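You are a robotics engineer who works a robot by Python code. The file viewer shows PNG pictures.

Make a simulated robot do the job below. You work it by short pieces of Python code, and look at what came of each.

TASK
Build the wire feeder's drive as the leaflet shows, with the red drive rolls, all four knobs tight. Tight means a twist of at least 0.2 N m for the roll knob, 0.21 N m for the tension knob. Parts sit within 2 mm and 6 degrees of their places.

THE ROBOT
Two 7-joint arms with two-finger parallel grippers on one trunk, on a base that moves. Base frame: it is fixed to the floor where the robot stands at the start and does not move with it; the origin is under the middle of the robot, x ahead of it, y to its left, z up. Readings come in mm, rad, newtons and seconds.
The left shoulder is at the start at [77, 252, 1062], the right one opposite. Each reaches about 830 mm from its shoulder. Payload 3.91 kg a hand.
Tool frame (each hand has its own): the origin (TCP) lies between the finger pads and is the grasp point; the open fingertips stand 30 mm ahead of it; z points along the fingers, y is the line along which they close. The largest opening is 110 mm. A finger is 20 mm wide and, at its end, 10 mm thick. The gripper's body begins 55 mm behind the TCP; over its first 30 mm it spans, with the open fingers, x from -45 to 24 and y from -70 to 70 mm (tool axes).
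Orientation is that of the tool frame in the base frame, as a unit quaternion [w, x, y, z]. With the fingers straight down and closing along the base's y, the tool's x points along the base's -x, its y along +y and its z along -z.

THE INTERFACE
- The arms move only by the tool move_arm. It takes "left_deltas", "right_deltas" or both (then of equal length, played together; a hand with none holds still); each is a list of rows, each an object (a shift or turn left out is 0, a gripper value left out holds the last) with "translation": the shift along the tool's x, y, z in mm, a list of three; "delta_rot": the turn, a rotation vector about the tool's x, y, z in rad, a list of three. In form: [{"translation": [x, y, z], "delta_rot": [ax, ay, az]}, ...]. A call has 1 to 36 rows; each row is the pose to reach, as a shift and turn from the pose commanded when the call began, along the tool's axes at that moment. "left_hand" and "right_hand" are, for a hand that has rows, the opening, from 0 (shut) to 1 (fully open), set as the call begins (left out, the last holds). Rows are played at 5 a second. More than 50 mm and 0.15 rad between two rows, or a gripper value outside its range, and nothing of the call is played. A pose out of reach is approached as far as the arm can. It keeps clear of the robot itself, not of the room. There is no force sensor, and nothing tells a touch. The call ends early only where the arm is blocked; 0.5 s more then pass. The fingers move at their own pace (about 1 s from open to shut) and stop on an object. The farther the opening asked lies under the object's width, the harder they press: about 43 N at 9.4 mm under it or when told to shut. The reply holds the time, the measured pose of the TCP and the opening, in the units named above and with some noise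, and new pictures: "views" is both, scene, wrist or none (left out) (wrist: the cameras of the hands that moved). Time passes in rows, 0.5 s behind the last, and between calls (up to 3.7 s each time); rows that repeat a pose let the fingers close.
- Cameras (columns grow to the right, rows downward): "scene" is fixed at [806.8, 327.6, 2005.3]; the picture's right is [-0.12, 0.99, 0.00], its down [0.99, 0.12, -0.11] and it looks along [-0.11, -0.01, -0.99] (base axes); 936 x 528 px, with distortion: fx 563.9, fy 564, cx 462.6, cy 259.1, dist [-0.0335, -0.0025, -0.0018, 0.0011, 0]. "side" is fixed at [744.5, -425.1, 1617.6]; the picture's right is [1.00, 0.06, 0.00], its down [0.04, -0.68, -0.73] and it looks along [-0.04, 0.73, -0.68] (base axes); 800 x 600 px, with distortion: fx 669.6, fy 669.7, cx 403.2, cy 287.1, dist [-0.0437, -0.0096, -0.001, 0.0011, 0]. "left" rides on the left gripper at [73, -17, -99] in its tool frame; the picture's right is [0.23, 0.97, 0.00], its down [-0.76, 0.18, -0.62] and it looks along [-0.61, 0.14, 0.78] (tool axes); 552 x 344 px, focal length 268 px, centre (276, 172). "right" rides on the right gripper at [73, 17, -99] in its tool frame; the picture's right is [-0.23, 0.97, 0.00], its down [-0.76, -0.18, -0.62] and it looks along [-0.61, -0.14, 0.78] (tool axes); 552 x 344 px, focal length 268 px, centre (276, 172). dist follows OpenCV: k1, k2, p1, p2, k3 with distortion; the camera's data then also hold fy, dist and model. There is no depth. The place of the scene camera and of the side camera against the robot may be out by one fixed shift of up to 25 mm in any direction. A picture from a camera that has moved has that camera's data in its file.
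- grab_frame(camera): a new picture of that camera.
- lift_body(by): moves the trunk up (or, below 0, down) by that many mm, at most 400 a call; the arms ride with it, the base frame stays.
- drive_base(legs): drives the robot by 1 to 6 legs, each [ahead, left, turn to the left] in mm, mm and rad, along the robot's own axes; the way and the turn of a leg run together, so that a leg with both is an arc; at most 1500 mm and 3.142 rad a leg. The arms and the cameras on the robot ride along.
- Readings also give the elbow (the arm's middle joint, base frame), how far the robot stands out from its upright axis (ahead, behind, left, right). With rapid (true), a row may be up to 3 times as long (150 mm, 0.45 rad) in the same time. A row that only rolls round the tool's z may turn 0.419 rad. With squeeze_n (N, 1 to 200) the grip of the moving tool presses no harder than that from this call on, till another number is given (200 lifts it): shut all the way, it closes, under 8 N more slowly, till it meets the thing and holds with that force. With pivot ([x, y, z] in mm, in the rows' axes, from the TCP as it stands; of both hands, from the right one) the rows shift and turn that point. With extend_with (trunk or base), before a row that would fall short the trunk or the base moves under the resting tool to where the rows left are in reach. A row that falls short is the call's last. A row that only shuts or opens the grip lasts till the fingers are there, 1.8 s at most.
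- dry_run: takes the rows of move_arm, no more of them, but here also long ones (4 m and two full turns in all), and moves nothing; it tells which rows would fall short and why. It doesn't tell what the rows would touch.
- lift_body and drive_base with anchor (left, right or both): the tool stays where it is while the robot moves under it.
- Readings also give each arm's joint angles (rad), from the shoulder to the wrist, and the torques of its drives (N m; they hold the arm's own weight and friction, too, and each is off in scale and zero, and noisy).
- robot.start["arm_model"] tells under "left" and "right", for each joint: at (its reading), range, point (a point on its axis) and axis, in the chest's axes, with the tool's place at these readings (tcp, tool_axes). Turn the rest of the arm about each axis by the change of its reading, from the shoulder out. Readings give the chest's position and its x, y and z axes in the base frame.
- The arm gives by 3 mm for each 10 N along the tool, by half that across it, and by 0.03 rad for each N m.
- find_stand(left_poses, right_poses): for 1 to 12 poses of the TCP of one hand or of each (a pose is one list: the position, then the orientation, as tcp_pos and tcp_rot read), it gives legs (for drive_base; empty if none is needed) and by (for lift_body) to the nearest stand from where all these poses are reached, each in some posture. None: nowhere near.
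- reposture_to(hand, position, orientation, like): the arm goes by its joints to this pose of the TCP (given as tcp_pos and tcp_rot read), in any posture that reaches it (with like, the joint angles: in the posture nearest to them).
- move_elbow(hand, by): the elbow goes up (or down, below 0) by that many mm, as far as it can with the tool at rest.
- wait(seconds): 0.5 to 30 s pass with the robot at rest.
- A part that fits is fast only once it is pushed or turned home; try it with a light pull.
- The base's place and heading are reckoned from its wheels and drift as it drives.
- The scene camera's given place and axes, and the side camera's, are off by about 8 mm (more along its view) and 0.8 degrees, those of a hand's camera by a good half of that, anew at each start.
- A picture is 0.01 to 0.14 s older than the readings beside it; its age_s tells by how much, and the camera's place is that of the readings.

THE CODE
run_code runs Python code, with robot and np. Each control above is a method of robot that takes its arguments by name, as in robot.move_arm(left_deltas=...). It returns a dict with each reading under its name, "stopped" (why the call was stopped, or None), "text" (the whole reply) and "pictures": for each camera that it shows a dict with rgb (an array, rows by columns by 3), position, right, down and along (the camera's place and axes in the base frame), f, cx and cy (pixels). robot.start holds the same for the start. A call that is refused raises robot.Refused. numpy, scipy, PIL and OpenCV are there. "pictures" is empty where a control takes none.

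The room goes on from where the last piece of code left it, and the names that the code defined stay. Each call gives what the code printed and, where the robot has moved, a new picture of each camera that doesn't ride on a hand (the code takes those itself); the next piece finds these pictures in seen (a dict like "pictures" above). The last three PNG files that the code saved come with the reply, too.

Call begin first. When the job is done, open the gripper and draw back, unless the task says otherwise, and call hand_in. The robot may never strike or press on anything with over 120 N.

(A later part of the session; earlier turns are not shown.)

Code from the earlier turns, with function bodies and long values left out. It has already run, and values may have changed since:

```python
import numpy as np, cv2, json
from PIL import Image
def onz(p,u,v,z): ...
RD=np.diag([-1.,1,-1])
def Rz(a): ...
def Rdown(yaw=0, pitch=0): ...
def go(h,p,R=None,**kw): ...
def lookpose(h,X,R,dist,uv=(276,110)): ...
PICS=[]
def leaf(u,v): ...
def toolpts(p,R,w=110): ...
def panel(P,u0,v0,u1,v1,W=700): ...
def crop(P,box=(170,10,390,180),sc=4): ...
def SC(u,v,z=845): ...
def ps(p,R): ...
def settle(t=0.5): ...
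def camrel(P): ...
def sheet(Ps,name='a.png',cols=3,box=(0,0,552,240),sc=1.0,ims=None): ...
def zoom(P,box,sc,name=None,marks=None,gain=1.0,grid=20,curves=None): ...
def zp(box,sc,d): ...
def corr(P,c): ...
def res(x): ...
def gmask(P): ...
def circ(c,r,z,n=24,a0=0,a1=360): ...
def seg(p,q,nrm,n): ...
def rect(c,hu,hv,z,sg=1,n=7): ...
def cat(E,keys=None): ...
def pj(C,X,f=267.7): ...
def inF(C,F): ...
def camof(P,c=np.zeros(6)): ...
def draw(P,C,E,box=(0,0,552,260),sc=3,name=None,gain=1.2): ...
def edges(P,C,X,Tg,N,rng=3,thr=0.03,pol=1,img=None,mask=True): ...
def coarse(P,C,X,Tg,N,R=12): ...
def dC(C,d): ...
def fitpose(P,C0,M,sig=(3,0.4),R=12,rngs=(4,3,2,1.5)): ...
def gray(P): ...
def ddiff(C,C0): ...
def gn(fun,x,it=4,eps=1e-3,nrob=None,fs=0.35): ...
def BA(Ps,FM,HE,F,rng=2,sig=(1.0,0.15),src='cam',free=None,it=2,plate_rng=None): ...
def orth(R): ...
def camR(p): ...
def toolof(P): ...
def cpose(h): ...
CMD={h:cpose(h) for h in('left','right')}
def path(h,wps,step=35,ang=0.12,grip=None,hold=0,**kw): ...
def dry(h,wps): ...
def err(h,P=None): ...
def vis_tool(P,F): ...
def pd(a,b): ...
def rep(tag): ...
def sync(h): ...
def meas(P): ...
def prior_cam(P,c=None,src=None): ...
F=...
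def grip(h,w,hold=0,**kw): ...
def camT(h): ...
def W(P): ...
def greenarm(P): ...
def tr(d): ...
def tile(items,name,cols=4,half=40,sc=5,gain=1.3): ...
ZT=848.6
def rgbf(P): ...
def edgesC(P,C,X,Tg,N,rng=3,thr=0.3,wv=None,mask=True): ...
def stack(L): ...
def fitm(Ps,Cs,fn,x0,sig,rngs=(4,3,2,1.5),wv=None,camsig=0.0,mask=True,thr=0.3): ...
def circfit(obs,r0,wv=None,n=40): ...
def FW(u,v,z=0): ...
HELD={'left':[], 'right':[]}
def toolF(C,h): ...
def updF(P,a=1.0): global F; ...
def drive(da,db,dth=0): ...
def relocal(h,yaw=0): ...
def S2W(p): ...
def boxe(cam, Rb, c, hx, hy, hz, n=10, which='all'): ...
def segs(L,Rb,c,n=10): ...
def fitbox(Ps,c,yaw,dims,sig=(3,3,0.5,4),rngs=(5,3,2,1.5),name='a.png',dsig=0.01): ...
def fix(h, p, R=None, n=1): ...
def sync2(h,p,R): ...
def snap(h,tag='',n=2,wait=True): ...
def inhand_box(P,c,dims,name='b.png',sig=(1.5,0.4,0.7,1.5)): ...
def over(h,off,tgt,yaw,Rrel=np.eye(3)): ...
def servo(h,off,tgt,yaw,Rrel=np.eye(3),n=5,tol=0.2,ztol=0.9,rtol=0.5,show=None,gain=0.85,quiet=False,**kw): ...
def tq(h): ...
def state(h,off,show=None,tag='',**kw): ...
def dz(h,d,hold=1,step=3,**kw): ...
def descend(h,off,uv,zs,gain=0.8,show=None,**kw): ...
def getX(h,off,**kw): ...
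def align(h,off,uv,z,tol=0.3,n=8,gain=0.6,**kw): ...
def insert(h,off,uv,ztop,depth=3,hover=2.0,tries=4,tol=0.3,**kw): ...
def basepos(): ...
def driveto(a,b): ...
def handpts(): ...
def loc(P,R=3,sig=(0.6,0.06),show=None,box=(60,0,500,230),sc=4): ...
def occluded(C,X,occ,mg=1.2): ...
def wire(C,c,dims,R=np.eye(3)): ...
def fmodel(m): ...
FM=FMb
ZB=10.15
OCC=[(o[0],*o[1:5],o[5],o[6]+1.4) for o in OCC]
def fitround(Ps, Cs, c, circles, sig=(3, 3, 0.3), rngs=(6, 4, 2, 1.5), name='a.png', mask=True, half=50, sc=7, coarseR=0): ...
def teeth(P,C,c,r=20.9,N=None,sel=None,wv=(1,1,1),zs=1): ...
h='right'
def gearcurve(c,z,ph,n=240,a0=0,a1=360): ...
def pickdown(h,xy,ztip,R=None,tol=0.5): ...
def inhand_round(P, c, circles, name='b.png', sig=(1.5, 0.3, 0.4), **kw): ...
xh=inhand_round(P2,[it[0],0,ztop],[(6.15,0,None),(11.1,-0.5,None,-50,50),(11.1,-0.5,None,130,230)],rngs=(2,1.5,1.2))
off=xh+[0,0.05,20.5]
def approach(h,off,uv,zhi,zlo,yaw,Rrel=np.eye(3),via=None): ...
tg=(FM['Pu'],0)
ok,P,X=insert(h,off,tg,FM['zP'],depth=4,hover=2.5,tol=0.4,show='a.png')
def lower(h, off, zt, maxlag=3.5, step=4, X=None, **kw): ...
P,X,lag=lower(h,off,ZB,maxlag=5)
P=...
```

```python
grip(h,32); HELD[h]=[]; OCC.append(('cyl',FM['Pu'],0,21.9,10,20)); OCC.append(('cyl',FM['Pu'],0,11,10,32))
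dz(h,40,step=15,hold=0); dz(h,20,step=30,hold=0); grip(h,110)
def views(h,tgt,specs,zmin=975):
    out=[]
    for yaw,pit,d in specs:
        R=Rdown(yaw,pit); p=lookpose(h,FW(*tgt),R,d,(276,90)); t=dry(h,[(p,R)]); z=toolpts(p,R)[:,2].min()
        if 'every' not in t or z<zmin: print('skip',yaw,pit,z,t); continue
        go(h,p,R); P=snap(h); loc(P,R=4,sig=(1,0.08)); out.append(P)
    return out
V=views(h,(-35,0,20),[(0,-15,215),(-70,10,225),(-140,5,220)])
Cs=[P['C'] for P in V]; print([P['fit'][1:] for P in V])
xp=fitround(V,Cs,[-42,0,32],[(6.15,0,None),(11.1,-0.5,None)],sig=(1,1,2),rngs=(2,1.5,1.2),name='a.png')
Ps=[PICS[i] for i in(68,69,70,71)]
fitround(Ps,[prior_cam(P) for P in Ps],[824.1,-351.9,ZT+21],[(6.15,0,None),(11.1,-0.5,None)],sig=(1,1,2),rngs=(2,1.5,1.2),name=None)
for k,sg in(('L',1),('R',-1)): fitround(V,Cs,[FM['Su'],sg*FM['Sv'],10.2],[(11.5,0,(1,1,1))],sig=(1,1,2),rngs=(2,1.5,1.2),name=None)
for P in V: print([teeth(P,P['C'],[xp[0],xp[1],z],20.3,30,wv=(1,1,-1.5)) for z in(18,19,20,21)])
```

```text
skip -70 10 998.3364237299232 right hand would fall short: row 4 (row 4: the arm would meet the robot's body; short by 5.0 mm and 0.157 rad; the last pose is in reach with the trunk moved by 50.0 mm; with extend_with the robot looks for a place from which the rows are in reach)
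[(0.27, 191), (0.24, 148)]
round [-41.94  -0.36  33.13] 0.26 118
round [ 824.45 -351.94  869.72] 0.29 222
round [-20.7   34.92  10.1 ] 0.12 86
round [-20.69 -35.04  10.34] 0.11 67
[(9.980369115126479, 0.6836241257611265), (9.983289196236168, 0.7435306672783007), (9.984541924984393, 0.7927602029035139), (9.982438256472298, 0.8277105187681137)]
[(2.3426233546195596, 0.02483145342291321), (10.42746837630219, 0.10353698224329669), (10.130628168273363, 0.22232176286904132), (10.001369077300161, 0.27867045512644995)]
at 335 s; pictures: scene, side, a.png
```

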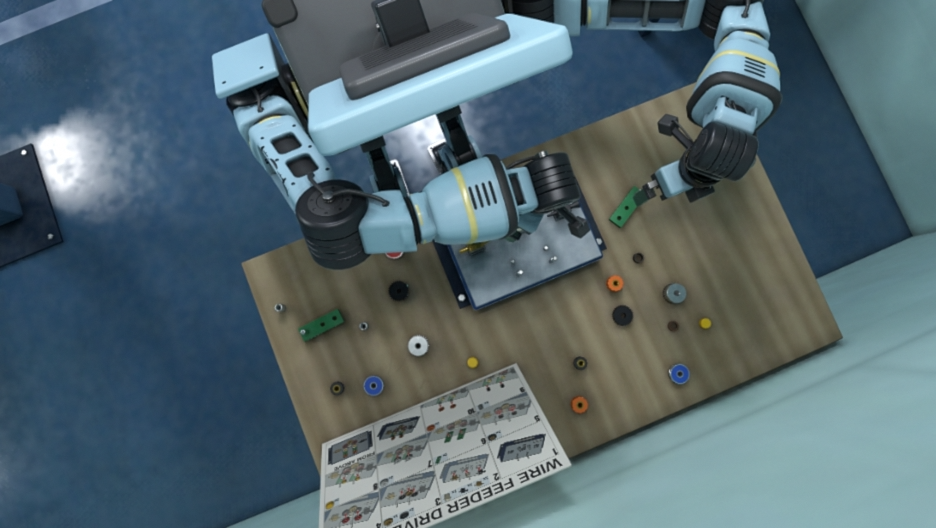

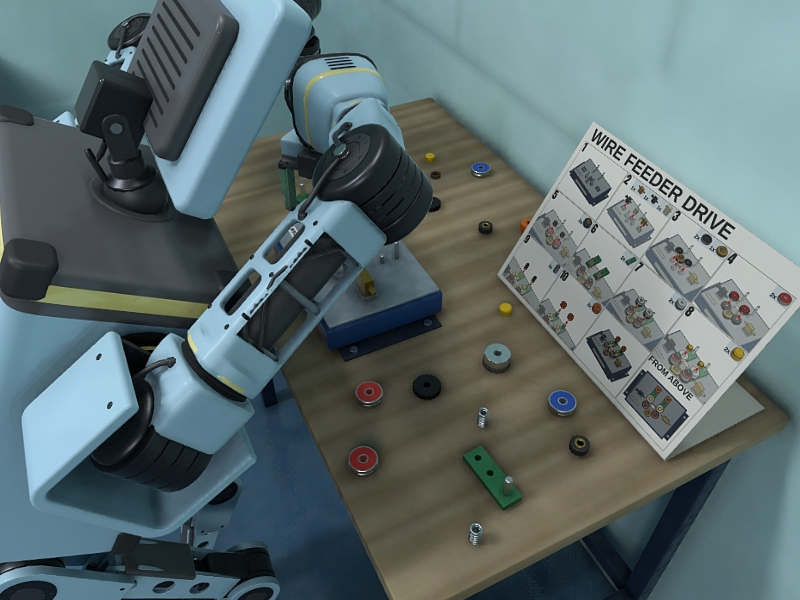

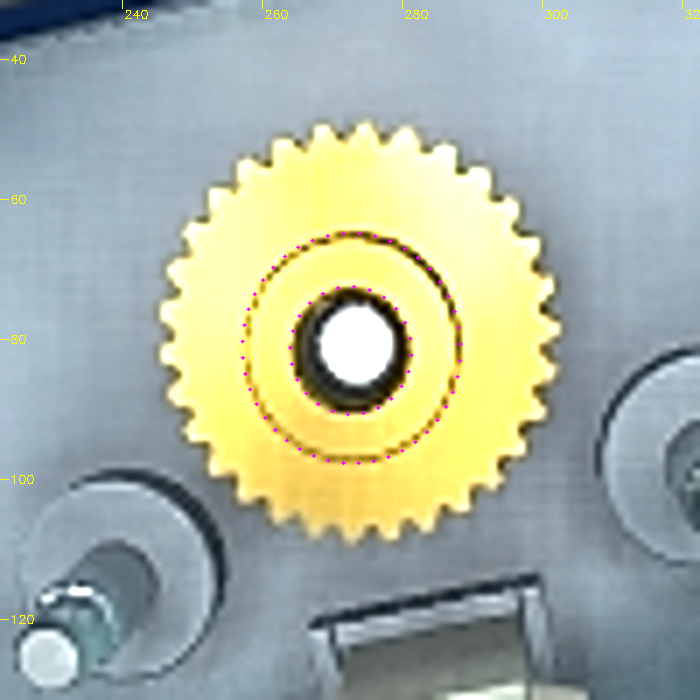

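```python
phP=10.0
def fitgear(P,C,c,z,sel=None,name='a.png',wv=(-1,-0.7,0),bore=True,rb=5.2,ph=None,sig=(2,2,0.3,2),mask=True):
    c=np.array(c[:2],float)
    if ph is None: ph,amp=teeth(P,C,[c[0],c[1],z],20.4,30,wv=wv,sel=sel)
    def fn(x):
        L=[gearcurve(x[:2],x[2],x[3],360,*(sel or (0,360)))]
        if bore: L+=[circ(x[:2],rb,x[2],48)]
        return stack(L)
    # keep the sample points tied to the teeth
    def fn(x):
        X,Tg,N=gearcurve((0,0),0,ph,360 if sel is None else int(sel[1]-sel[0]),*(sel or (0,360))); Rr=Rz(x[3]-ph)
        L=[(X@Rr.T+x[:3],Tg@Rr.T,N@Rr.T)]
        if bore: L+=[circ(x[:2],rb,x[2],48)]
        return stack(L)
    x,e,n=fitm([P],[C],fn,[c[0],c[1],z,ph],sig,rngs=(1.5,1.2,1.2),mask=mask)
    if name:
        m=pj(C,x[None,:3])[0]; zoom(P,(m[0]-52,m[1]-48,m[0]+52,m[1]+48),8,name,curves=[pj(C,gearcurve(x,x[2],x[3],720)[0]),pj(C,circ(x,rb,x[2],60)[0])],gain=2)
    print('gear',x,e,n,'ph0',ph); return x
c=S2W([752.05,-189.7,ZT+8.8]); R=Rdown(-40)
path(h,[([CMD[h][0][0]+20,CMD[h][0][1]-30,1030],Rdown(-100)),([c[0],c[1],1010],R),([c[0],c[1],950],R)],grip=62/110); fix(h,[c[0],c[1],915],R)
P=snap(h,n=3); C=prior_cam(P); x=fitround([P],[C],c,[(5.2,0,None),(20.5,0,None)],coarseR=4,name=None); xg=fitgear(P,C,x,ZT+9)
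```

```text
round [ 750.02 -191.47  857.41] 0.51 57
gear [ 749.87 -191.61  857.52    6.9 ] 0.37 244 ph0 5.604524684632531
at 341 s; pictures: scene, side, a.png
```

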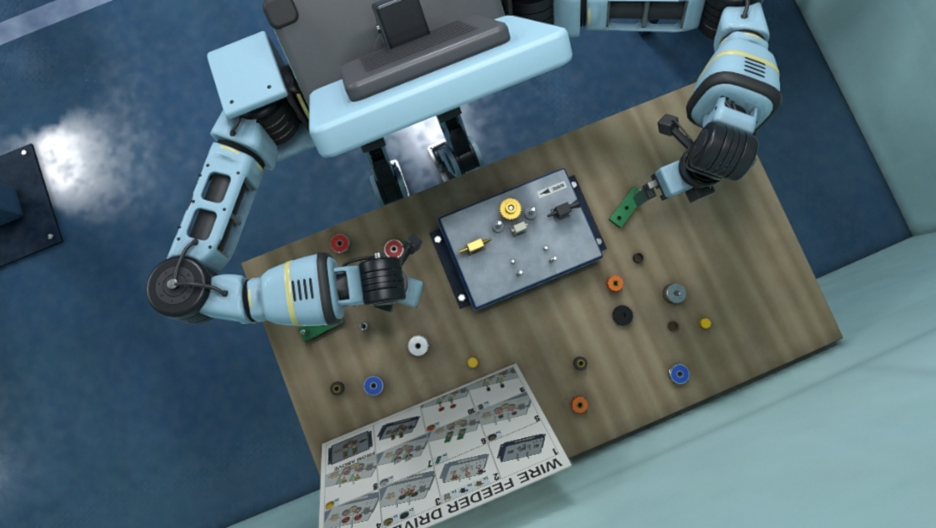

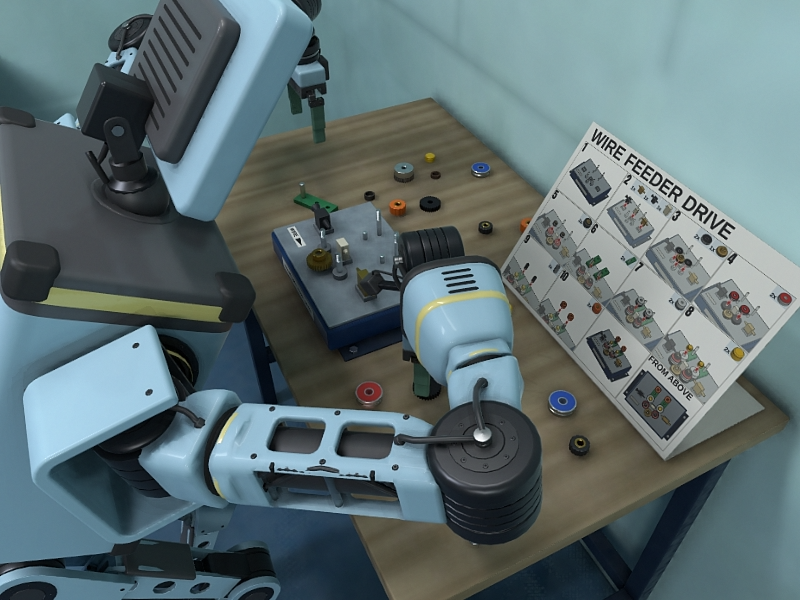

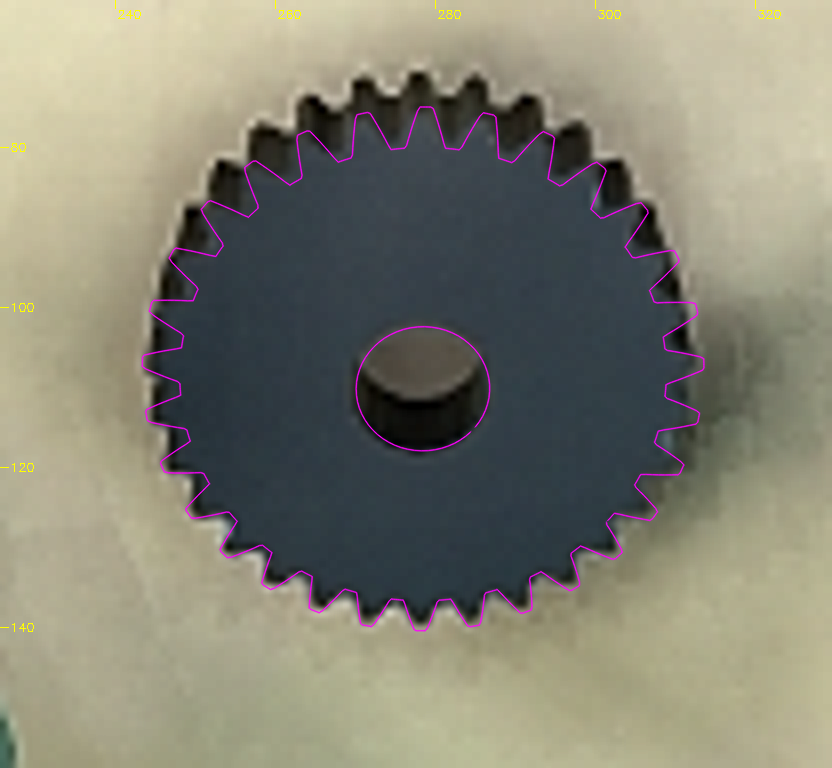

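```python
def gearcurve(c,z,ph,n=240,a0=0,a1=360):
    t=np.linspace(a0,a1,n,endpoint=False); 
    f=lambda t:np.interp(np.abs(((t-ph+6)%12)-6),[0,1.2,4.6,6],[21.6,21.6,19.3,19.3])
    pt=lambda t:np.c_[c[0]+f(t)*np.cos(np.radians(t)),c[1]+f(t)*np.sin(np.radians(t)),z+0*t]
    X=pt(t); Tg=pt(t+0.3)-pt(t-0.3); Tg/=np.linalg.norm(Tg,axis=1)[:,None]; return X,Tg,np.c_[Tg[:,1],-Tg[:,0],0*t]
xg=fitgear(P,C,xg,ZT+9,ph=xg[3],name=None)
def near(a,t,per=12): return t+((a-t+per/2)%per-per/2)
yaw=near(xg[3]+6-90,-40); print(yaw)
P0=pickdown(h,xg,ZT+1.8,Rdown(yaw)); x0=fitgear(P0,prior_cam(P0),xg,ZT+9,ph=xg[3],name=None); it=P0['ms'][1].T@(x0[:3]-P0['ms'][0]); print('in tool',it)
assert abs(it[1])<2 and abs(it[0])<2
grip(h,0,hold=1); P1=snap(h); print(P1['w'],P1['ms'][0])
dz(h,60,step=20,hold=0); P2=snap(h,n=3); print(P2['w'])
# a frame with z up that rides with the tool (yaw 0 = tool yaw)
def camU(h): C=camT(h); return RD@C[0],RD@C[1]
ztop=(P1['ms'][0][2]+P0['ms'][0][2])/2-ZT-9
xu=fitgear(P2,camU(h),[-it[0],0],-ztop,ph=(x0[3]-yaw)%12,name='b.png',sig=(1.5,0.3,0.4,2)); print(ztop)
```

```text
gear [ 749.61 -191.64  857.71    7.35] 0.28 364 ph0 6.902226605439391
-40.650515445734214
pickdown err [ 0.63  0.83 -0.61]
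gear [ 749.87 -191.82  857.43    7.42] 0.45 150 ph0 7.349484554265782
in tool [-0.4  -0.96 22.36]
37.9 [ 750.26 -190.83  879.81]
37.9
gear [  0.68   0.   -22.04  -0.22] 0.4 129 ph0 0.07446687869844482
22.19970236156712
at 346 s; pictures: scene, side, b.png
```

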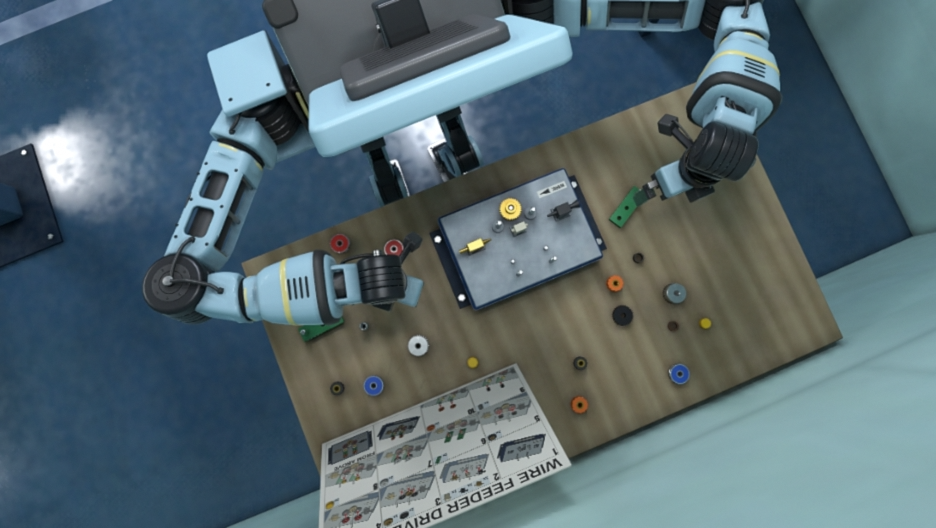

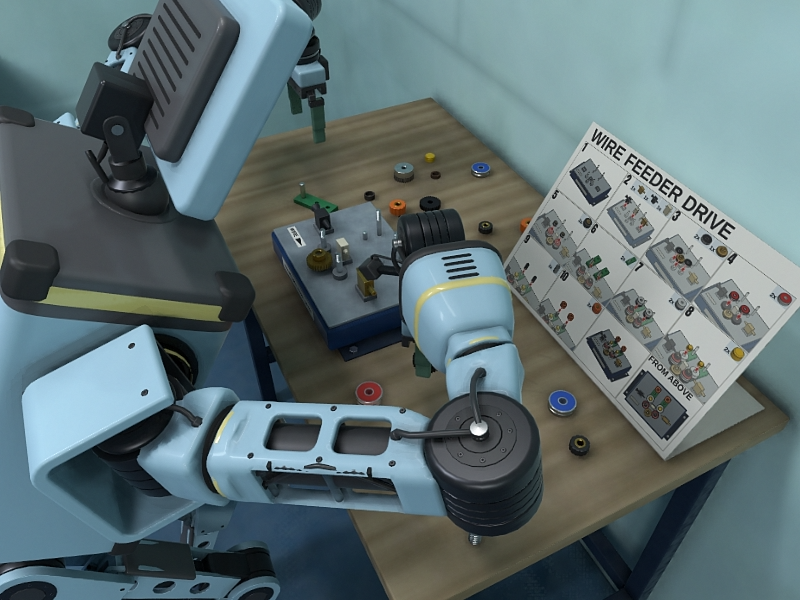

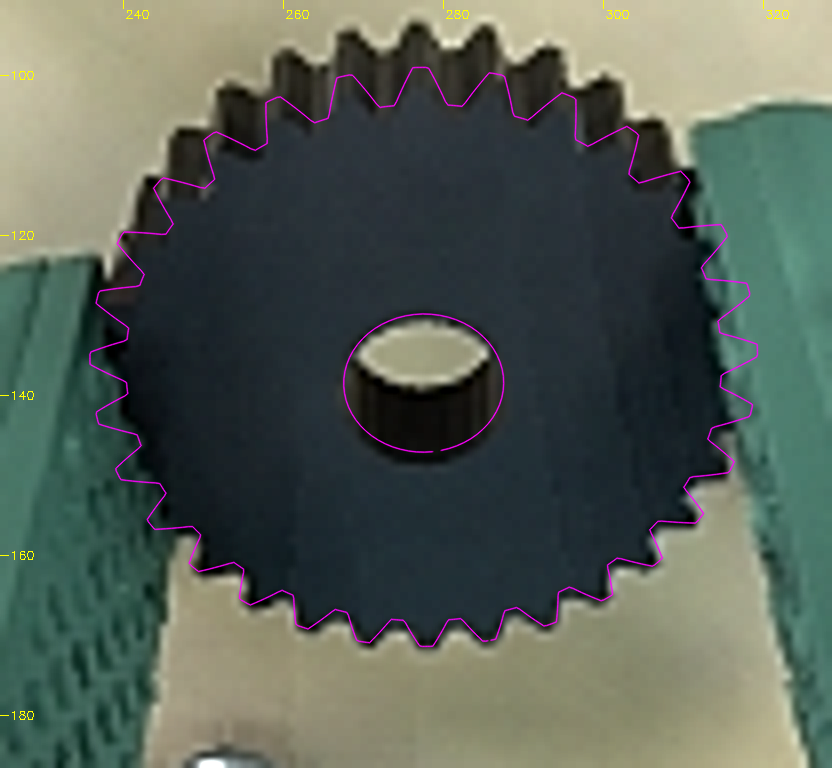

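```python
def fitbore(P,x0,r,th,name='b.png'):
    C=camU(P['hand']); az=np.degrees(np.arctan2(C[0][1],C[0][0]))
    fn=lambda x:stack([circ(x[:2],x[3],x[2],48),circ(x[:2],x[3],x[2]-x[4],16,az+180-45,az+180+45)])
    x,e,n=fitm([P],[C],fn,[*x0[:3],r,th],[1.5,0.4,0.4,0.3,1],rngs=(2,1.5,1.2),mask=False,thr=0.2)
    m=pj(C,x[None,:3])[0]; zoom(P,(m[0]-25,m[1]-22,m[0]+25,m[1]+22),14,name,marks=pj(C,fn(x)[0]),gain=2.5); print('bore',x,e,n); return x
xb=fitbore(P2,[xu[0]+0.6,0,-ztop],5.2,9)
off=np.array([-xb[0],xb[1],-xb[2]+9]); print(off)
HELD[h]=[('tcyl',off[0],0,21.9,off[2]-9,off[2])]
tg=(FM['Su'],-FM['Sv'])
yawp=near((2*-58.5+186-phP)-xu[3],-85); print(yawp)
approach(h,off,tg,85,60,yawp)
ok,P,X=insert(h,off,tg,FM['zS'],depth=4,hover=2.5,tol=0.4,show='a.png'); print(ok)
```

```text
bore [  1.49  -0.18 -22.15   5.33   9.67] 0.09 57
[-1.49 -0.18 31.15]
-84.78118459147709
  servo 0 err [-0.85 -1.72 -0.27] rot [-0.09  0.16 -0.03] (0.3, 83)
  servo 1 err [-0.02 -0.43 -0.64] rot [-0.07  0.22 -0.07] (0.33, 84)
  aligned 8 [-20.43 -34.69  51.47] err [-0.1  -0.28  0.31] (0.27, 77)
  try 0 [-20.98 -34.29  45.69] lag 0.41 tq [23.96  1.85  9.59 -2.66 -0.14 -0.23 -0.03]
True
at 357 s; pictures: scene, side, b.png, a.png
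```

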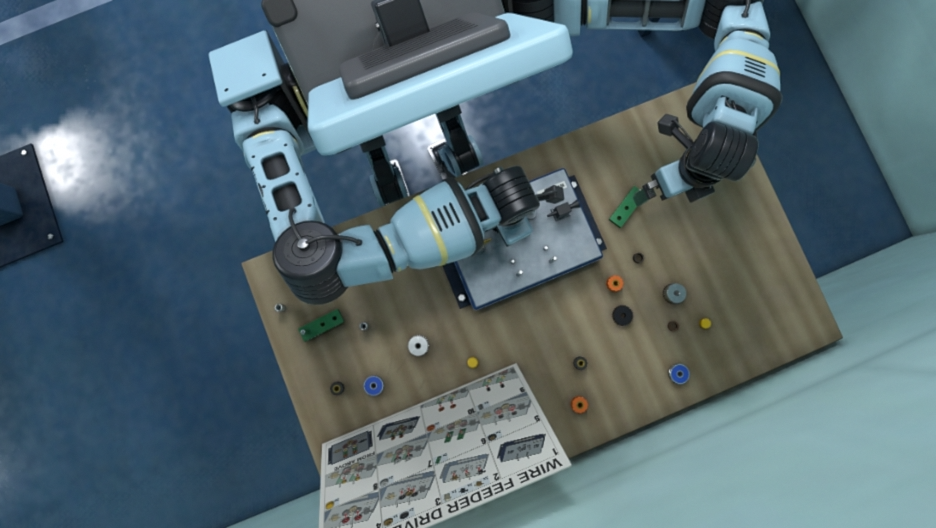

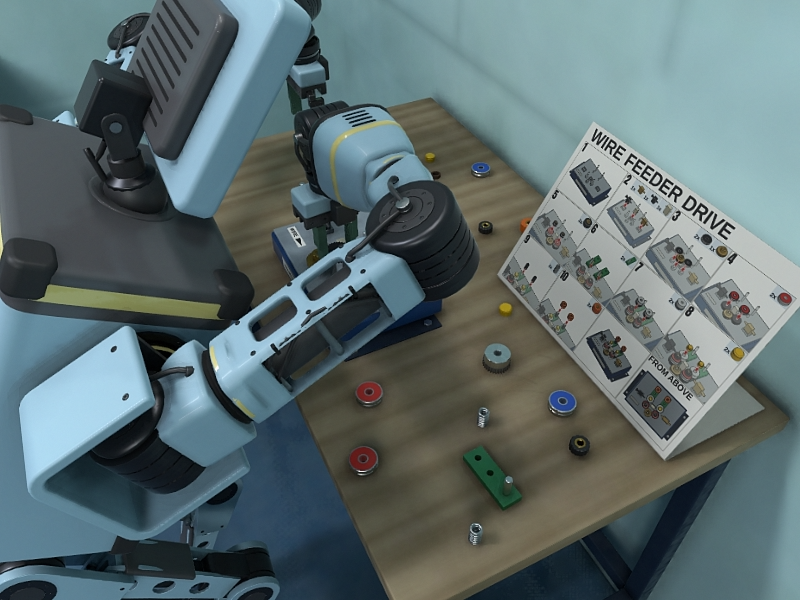

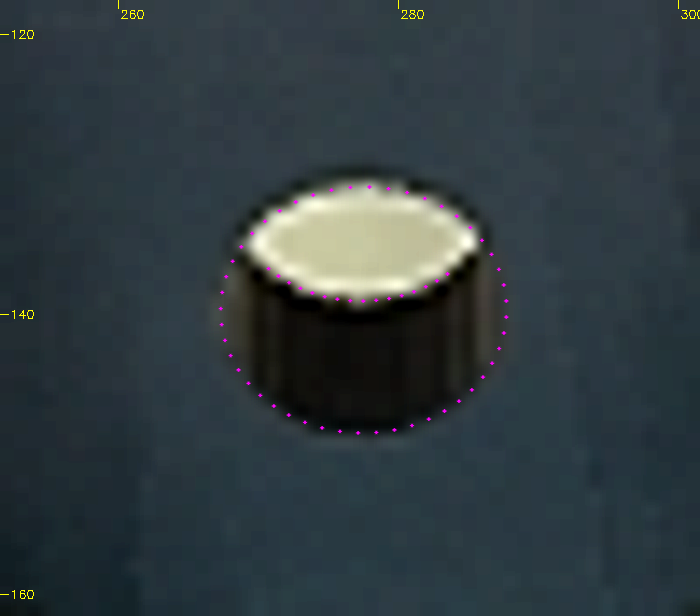

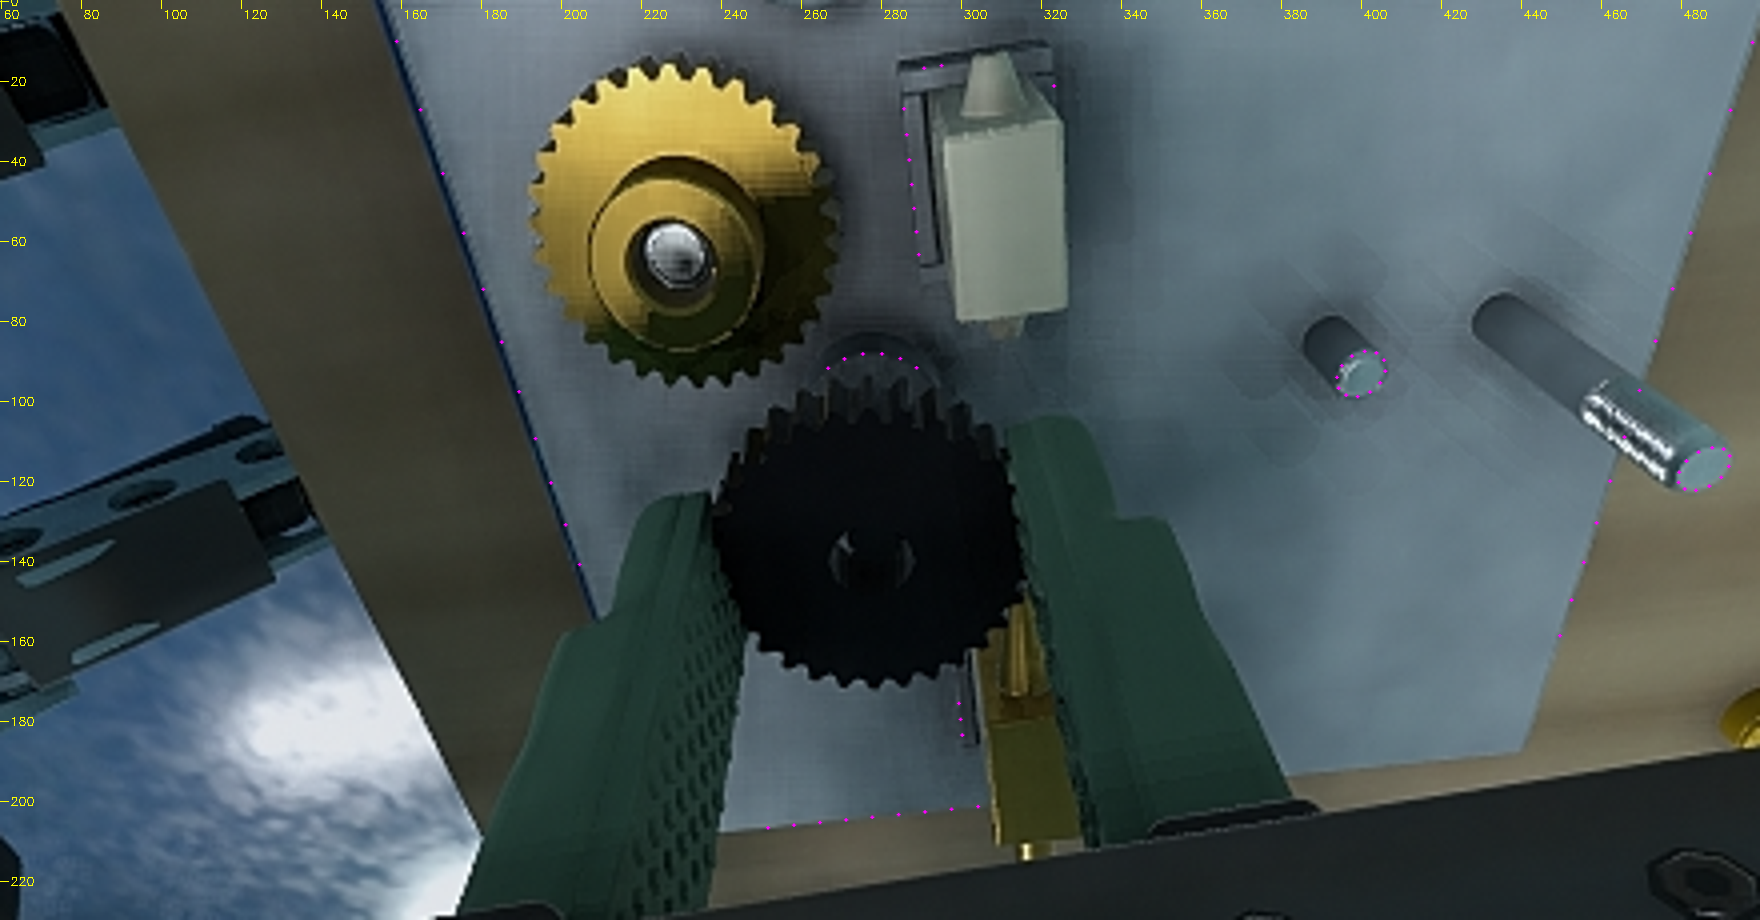

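```python
def lower(h,off,zt,uv=None,maxlag=3.5,step=4,gain=0.5,**kw):
    P,X=getX(h,off,**kw); z0=X[2]; c=0; zp=X[2]
    while True:
        d=min(step,max(1.5,(z0-c)-zt+1.0)); e=np.zeros(3)
        if uv is not None and (z0-c)>zt: e[:2]=np.clip((np.array(uv)-X[:2])*gain,-0.5,0.5)
        go(h,CMD[h][0]+Rz(F[3])@e-[0,0,d],step=3,hold=1); c+=d; P,X=getX(h,off,**kw); lag=X[2]-(z0-c)
        print('  z',X,'lag %.1f'%lag,'tq',tq(h),'w',P['w'],P['fit'][1:])
        if lag>maxlag or X[2]<zt-3: return P,X,lag
P,X,lag=lower(h,off,11,tg,maxlag=3.5,show='a.png')
```

```text
z [-20.29 -34.89  41.4 ] lag -0.3 tq [24.84  2.66 10.03 -2.47 -0.1  -0.06 -0.13] w 37.9 (0.34, 66)
  z [-20.31 -35.19  37.66] lag -0.0 tq [24.2   2.64  9.78 -2.54 -0.14 -0.22 -0.03] w 37.9 (0.29, 70)
  z [-20.29 -35.06  33.08] lag -0.6 tq [23.91  2.16 10.01 -2.55 -0.13 -0.24 -0.02] w 37.9 (0.31, 63)
  z [-20.65 -35.72  29.36] lag -0.3 tq [24.18  1.49  9.66 -3.03 -0.08 -0.02 -0.02] w 37.9 (0.33, 64)
  z [-20.44 -35.19  25.06] lag -0.6 tq [24.09  2.52  9.77 -2.81 -0.16 -0.21 -0.02] w 37.9 (0.34, 67)
  z [-20.85 -35.06  22.19] lag 0.5 tq [23.    0.91  9.8  -1.74  0.21 -0.65 -0.04] w 37.9 (0.3, 68)
  z [-20.8  -34.93  17.29] lag -0.4 tq [23.13  0.95 10.3  -2.17  0.29 -1.15  0.  ] w 37.9 (0.41, 65)
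  z [-20.48 -35.    12.5 ] lag -1.2 tq [23.86  1.04 10.64 -2.71 -0.15 -0.89 -0.06] w 37.9 (0.33, 63)
  z [-20.43 -35.01  11.48] lag 1.5 tq [22.55  1.05  9.37 -2.55 -0.2  -1.01 -0.04] w 37.9 (0.32, 56)
  z [-20.47 -34.86  11.53] lag 3.0 tq [20.04 -0.23  8.26 -1.78  0.1  -1.3  -0.04] w 37.9 (0.36, 60)
  z [-20.46 -34.87  11.52] lag 4.5 tq [17.35 -0.19  5.78 -0.82  0.18 -1.06 -0.04] w 37.9 (0.38, 62)
at 364 s; pictures: scene, side, a.png
```

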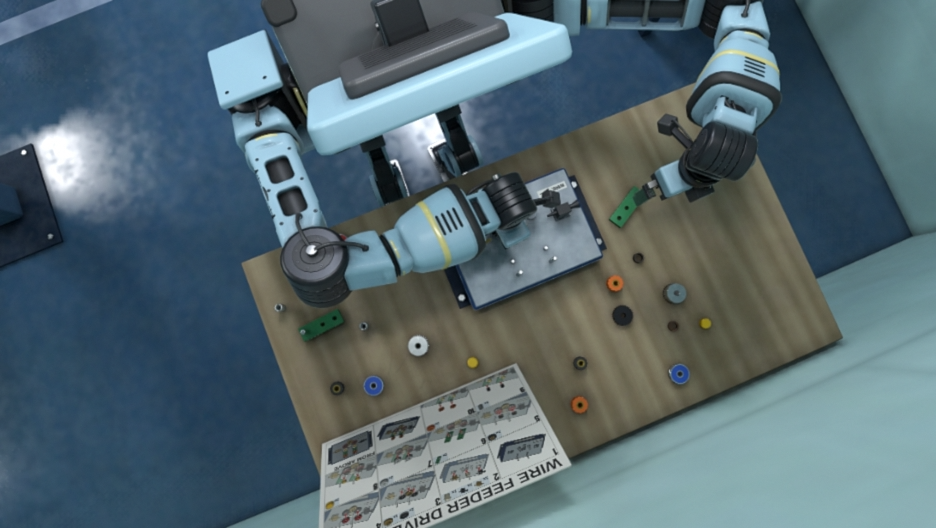

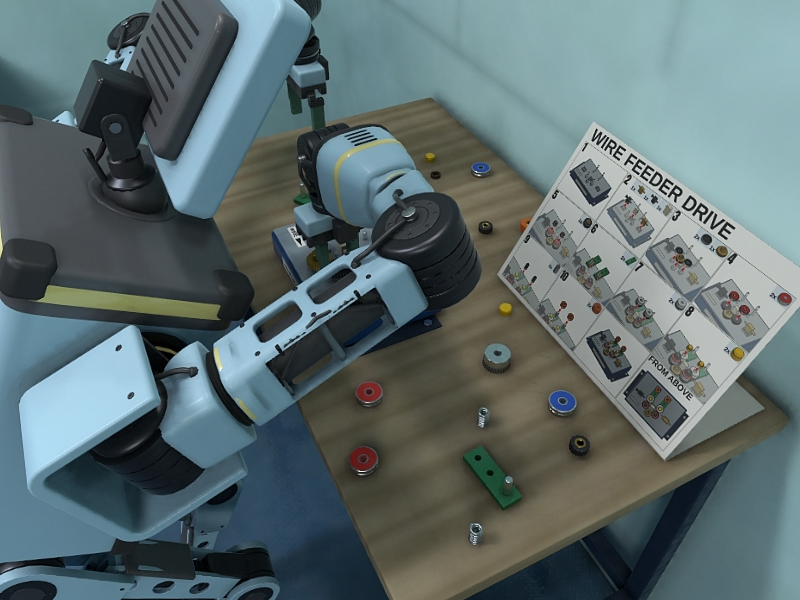

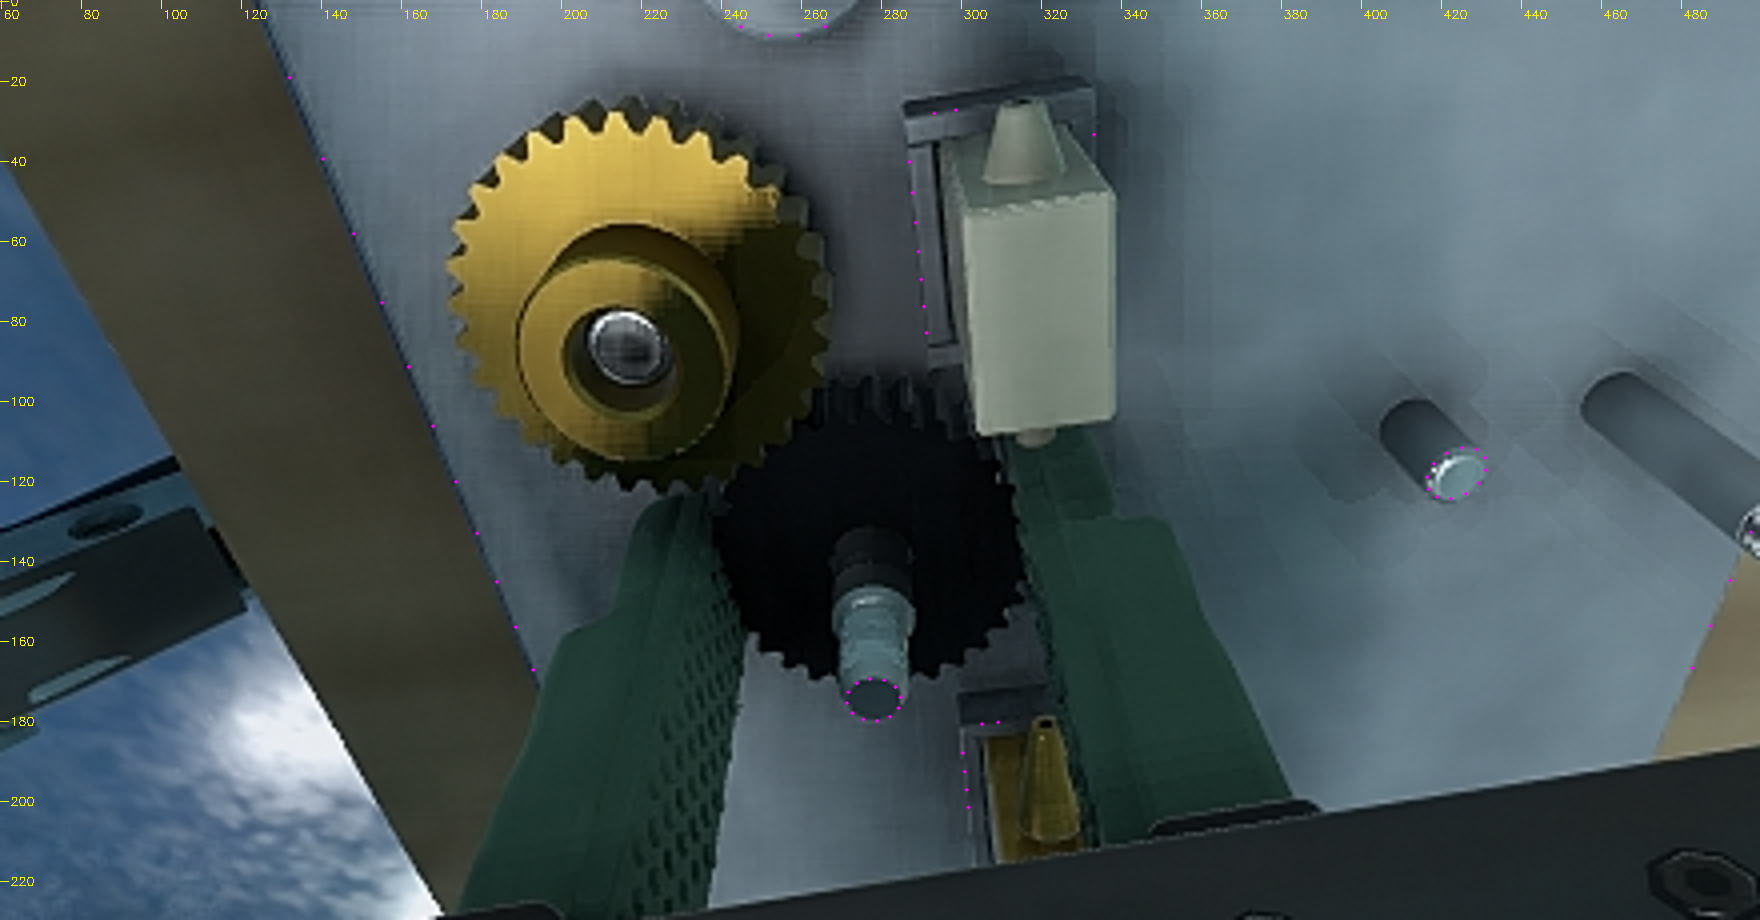

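```python
def release(h,lag,w,up=50):
    dz(h,max(0,lag-0.5)); grip(h,w); HELD[h]=[]; dz(h,up,step=8,hold=0)
release(h,lag+1,46); OCC.append(('cyl',*tg,21.9,10,20.5))
dz(h,30,step=30,hold=0); go(h,[760,-280,1030],Rdown(-30))
h='left'
o={136:(313/1.6,168/1.6),137:((1225-883)/1.6,24/1.6),141:((1684-883)/1.6,(828-800)/1.6)}
X,e=tr(o); print(X,e); LS={'gear2':X}
for k,o in {'press2':{136:(528/1.6,224/1.6),137:((1344-883)/1.6,245/1.6),138:(481/1.6,8/1.6)},'cap2':{136:(532/1.6,321/1.6),137:((1256-883)/1.6,317/1.6),138:(500/1.6,188/1.6),141:((1614-883)/1.6,293/1.6)},'knob2':{136:(83/1.6,216/1.6),139:((1336-883)/1.6,72/1.6),140:(302/1.6,76/1.6)},'ten2':{139:((1236-883)/1.6,198/1.6),140:(341/1.6,226/1.6),136:(48/1.6,309/1.6)}}.items():
    LS[k],e=tr(o); print(k,LS[k],e)
LS['ten1']=onz(W(PICS[136]),338/1.6,36/1.6,LS['ten2'][2]); print(LS['ten1'])
c=LS['gear2']
for y in(-30,-60,-90): print(y,dry(h,[([c[0],c[1],960],Rdown(y)),([c[0],c[1],880],Rdown(y))]))
```

```text
[975.23 212.96 857.88] [0.4, 0.1, 0.7]
press2 [976.62 328.81 870.11] [0.5, 0.6, 1.3]
cap2 [1057.85  363.59  856.65] [0.7, 0.3, 0.2, 0.6]
knob2 [1029.33   91.88  862.59] [1.2, 2.1, 1.2]
ten2 [1102.81   56.25  867.99] [0.9, 0.4, 0.8]
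[909.04 222.74 867.99]
-30 every row is in reach
-60 every row is in reach
-90 every row is in reach
at 371 s; pictures: scene, side
```

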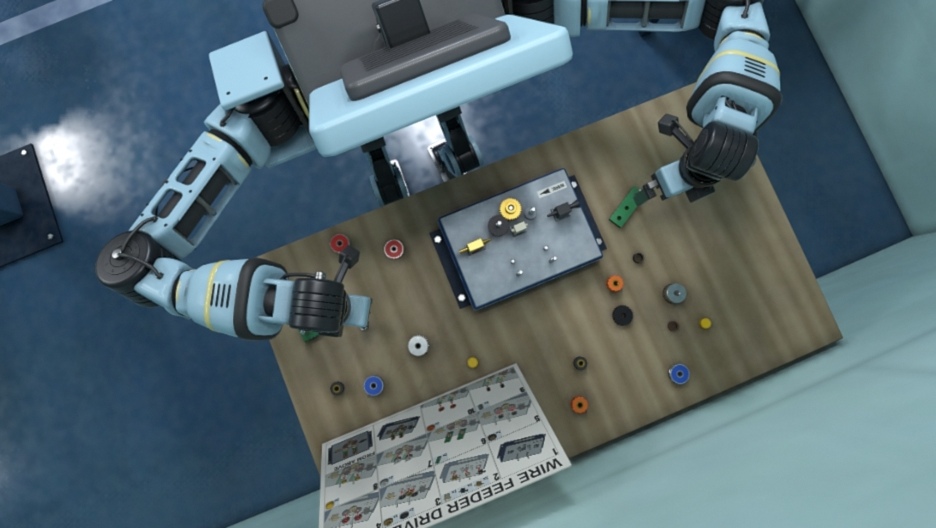

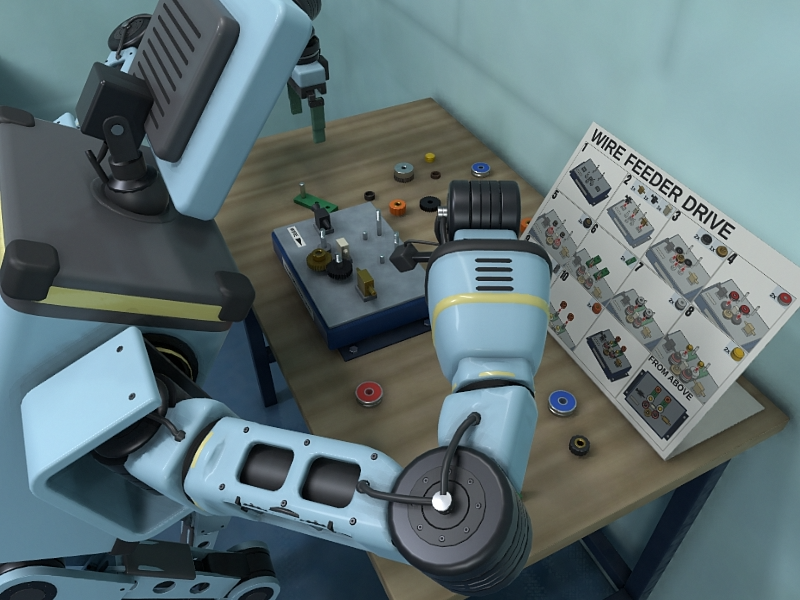

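```python
V=views(h,(-30,-10,20),[(0,-15,215),(50,10,225),(-50,10,225)]); Cs=[P['C'] for P in V]
def fitgearM(V,c,z,ph,sel=(0,360),rb=None):
    def fn(x):
        X,Tg,N=gearcurve((0,0),0,ph,int(sel[1]-sel[0]),*sel); Rr=Rz(x[3]-ph); return X@Rr.T+x[:3],Tg@Rr.T,N@Rr.T
    x,e,n=fitm(V,[P['C'] for P in V],fn,[c[0],c[1],z,ph],[0.5,0.5,2,2],rngs=(1.5,1.2,1.2)); print(x,e,n); return x
gP=fitgearM(V,(-42,0),21,10,(-20,230)); gR=fitgearM(V,(-20.5,-35),20.5,11,(-200,20))
Image.fromarray(np.hstack([zoom(P,(215,40,335,150),5,curves=[pj(P['C'],gearcurve(g,g[2],g[3],720)[0]) for g in(gP,gR)],gain=1.5) for P in V])).save('b.png')
c=LS['gear2']+[-1,-1,0]; R=Rdown(-10)
path(h,[([c[0]-30,c[1],1010],R),([c[0],c[1],950],R)],grip=62/110); fix(h,[c[0],c[1],915],R)
ZT=848.3
P=snap(h,n=3); C=prior_cam(P); x=fitround([P],[C],[c[0],c[1],ZT+9.6],[(5.3,0,None),(20.5,0,None)],coarseR=4,name=None)
phs=[teeth(P,C,[x[0],x[1],ZT+9.6],20.4,30,wv=(-1,-0.7,0),sel=(-80,80))]; print(phs)
xg=fitgear(P,C,x,ZT+9.6,ph=phs[0][0],rb=5.3)
```

```text
[-42.04  -0.36  21.53   9.88] 0.27 669
[-20.64 -34.59  21.05  11.48] 0.3 538
round [975.38 212.11 857.93] 0.47 58
[(10.349542466077203, 0.9617079354749386)]
gear [975.38 212.08 857.81  10.54] 0.25 337 ph0 10.349542466077203
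at 385 s; pictures: scene, side, b.png, a.png
```

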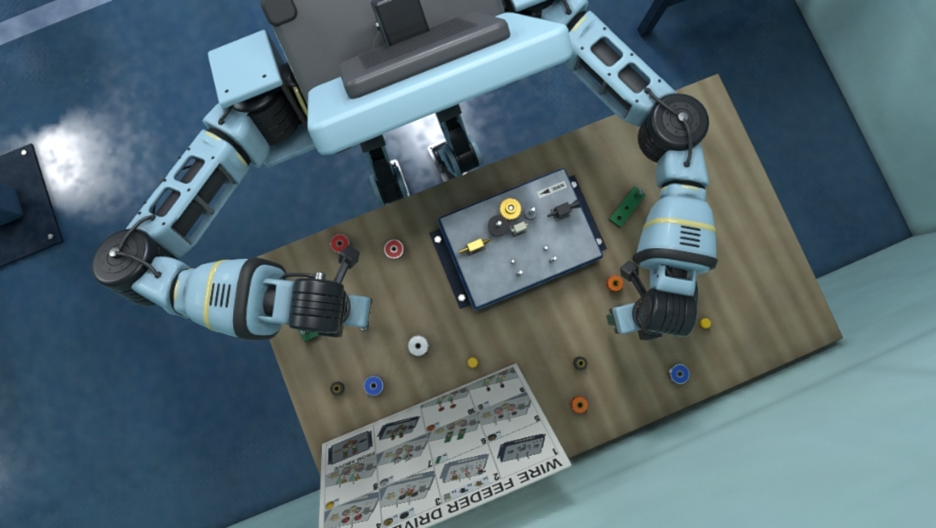

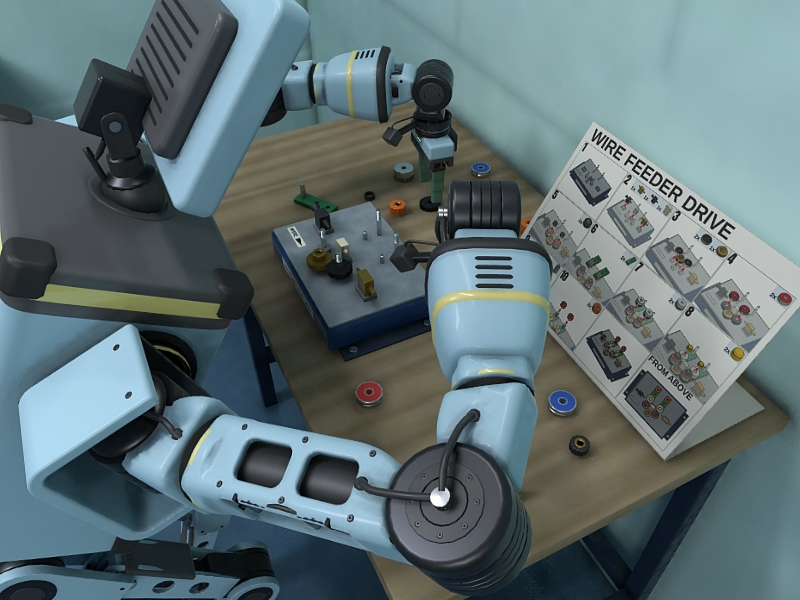

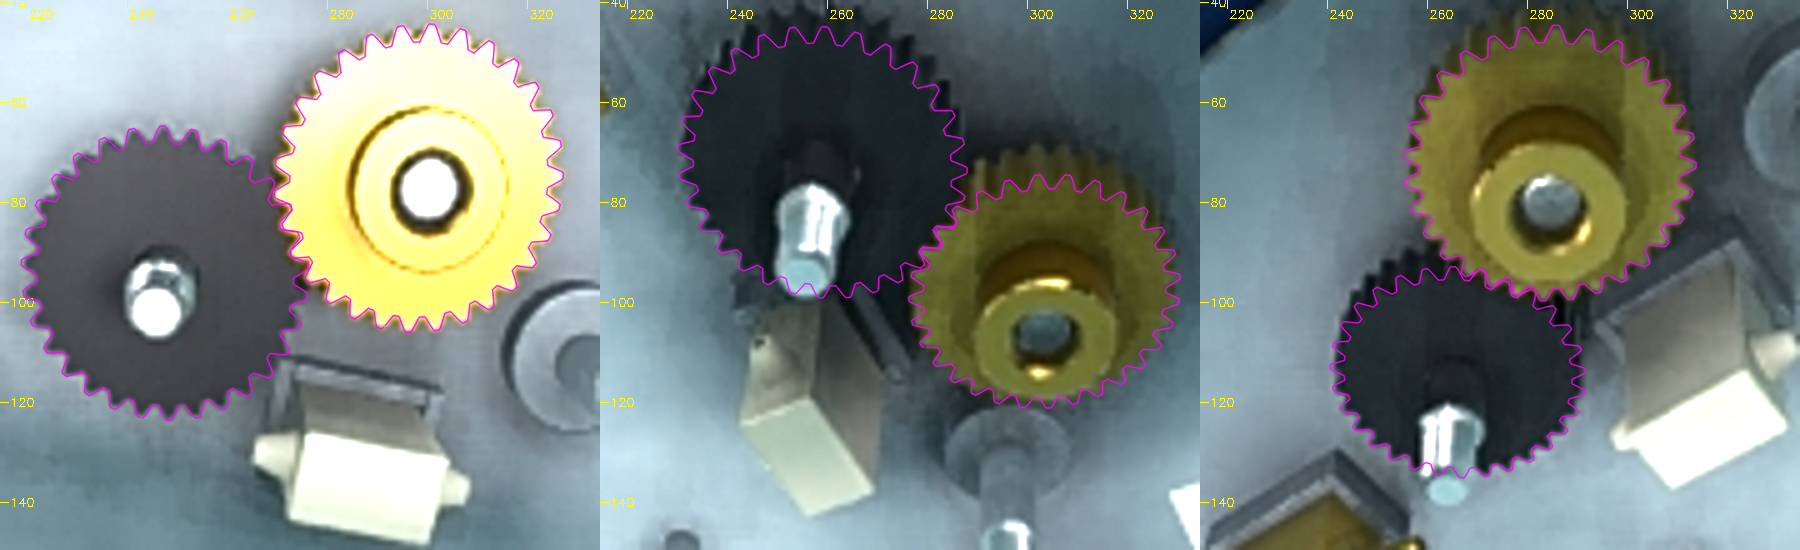

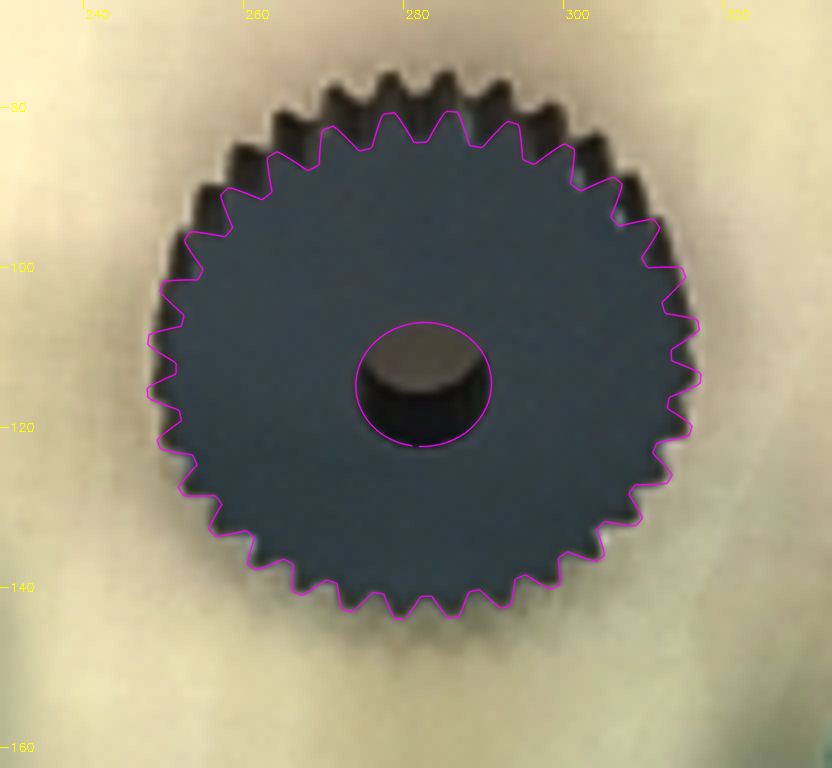

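```python
phP=gP[3]; need=(117+186-phP)%12
yaw=near(xg[3]-(need+96),-10); print(yaw)
P0=pickdown(h,xg,ZT+2.0,Rdown(yaw)); x0=fitgear(P0,prior_cam(P0),xg,ZT+9.6,ph=xg[3],name=None,rb=5.3); it=P0['ms'][1].T@(x0[:3]-P0['ms'][0]); print('in tool',it)
assert abs(it[1])<2 and abs(it[0])<2
grip(h,0,hold=1); P1=snap(h); print(P1['w'],P1['ms'][0])
dz(h,60,step=20,hold=0); P2=snap(h,n=3); print(P2['w'])
ztop=(P1['ms'][0][2]+P0['ms'][0][2])/2-ZT-9.6
xb=fitbore(P2,[-it[0],0,-ztop],5.33,9.6)
xu=fitgear(P2,camU(h),xb,xb[2],ph=(x0[3]-yaw)%12,name='a.png',sig=(0.3,0.3,0.3,2),rb=5.3); print(ztop)
```

```text
-6.576649961504884
pickdown err [-0.24 -1.51  0.24]
gear [975.38 211.74 857.88  10.7 ] 0.44 153 ph0 10.540267527829522
in tool [-0.12  1.19 22.66]
38.8 [975.13 210.63 880.65]
38.8
bore [  0.2    0.32 -22.63   5.36   9.4 ] 0.09 54
gear [  0.19   0.33 -22.61   5.03] 0.26 224 ph0 5.278668257563325
22.69363577029278
at 390 s; pictures: scene, side, b.png, a.png
```

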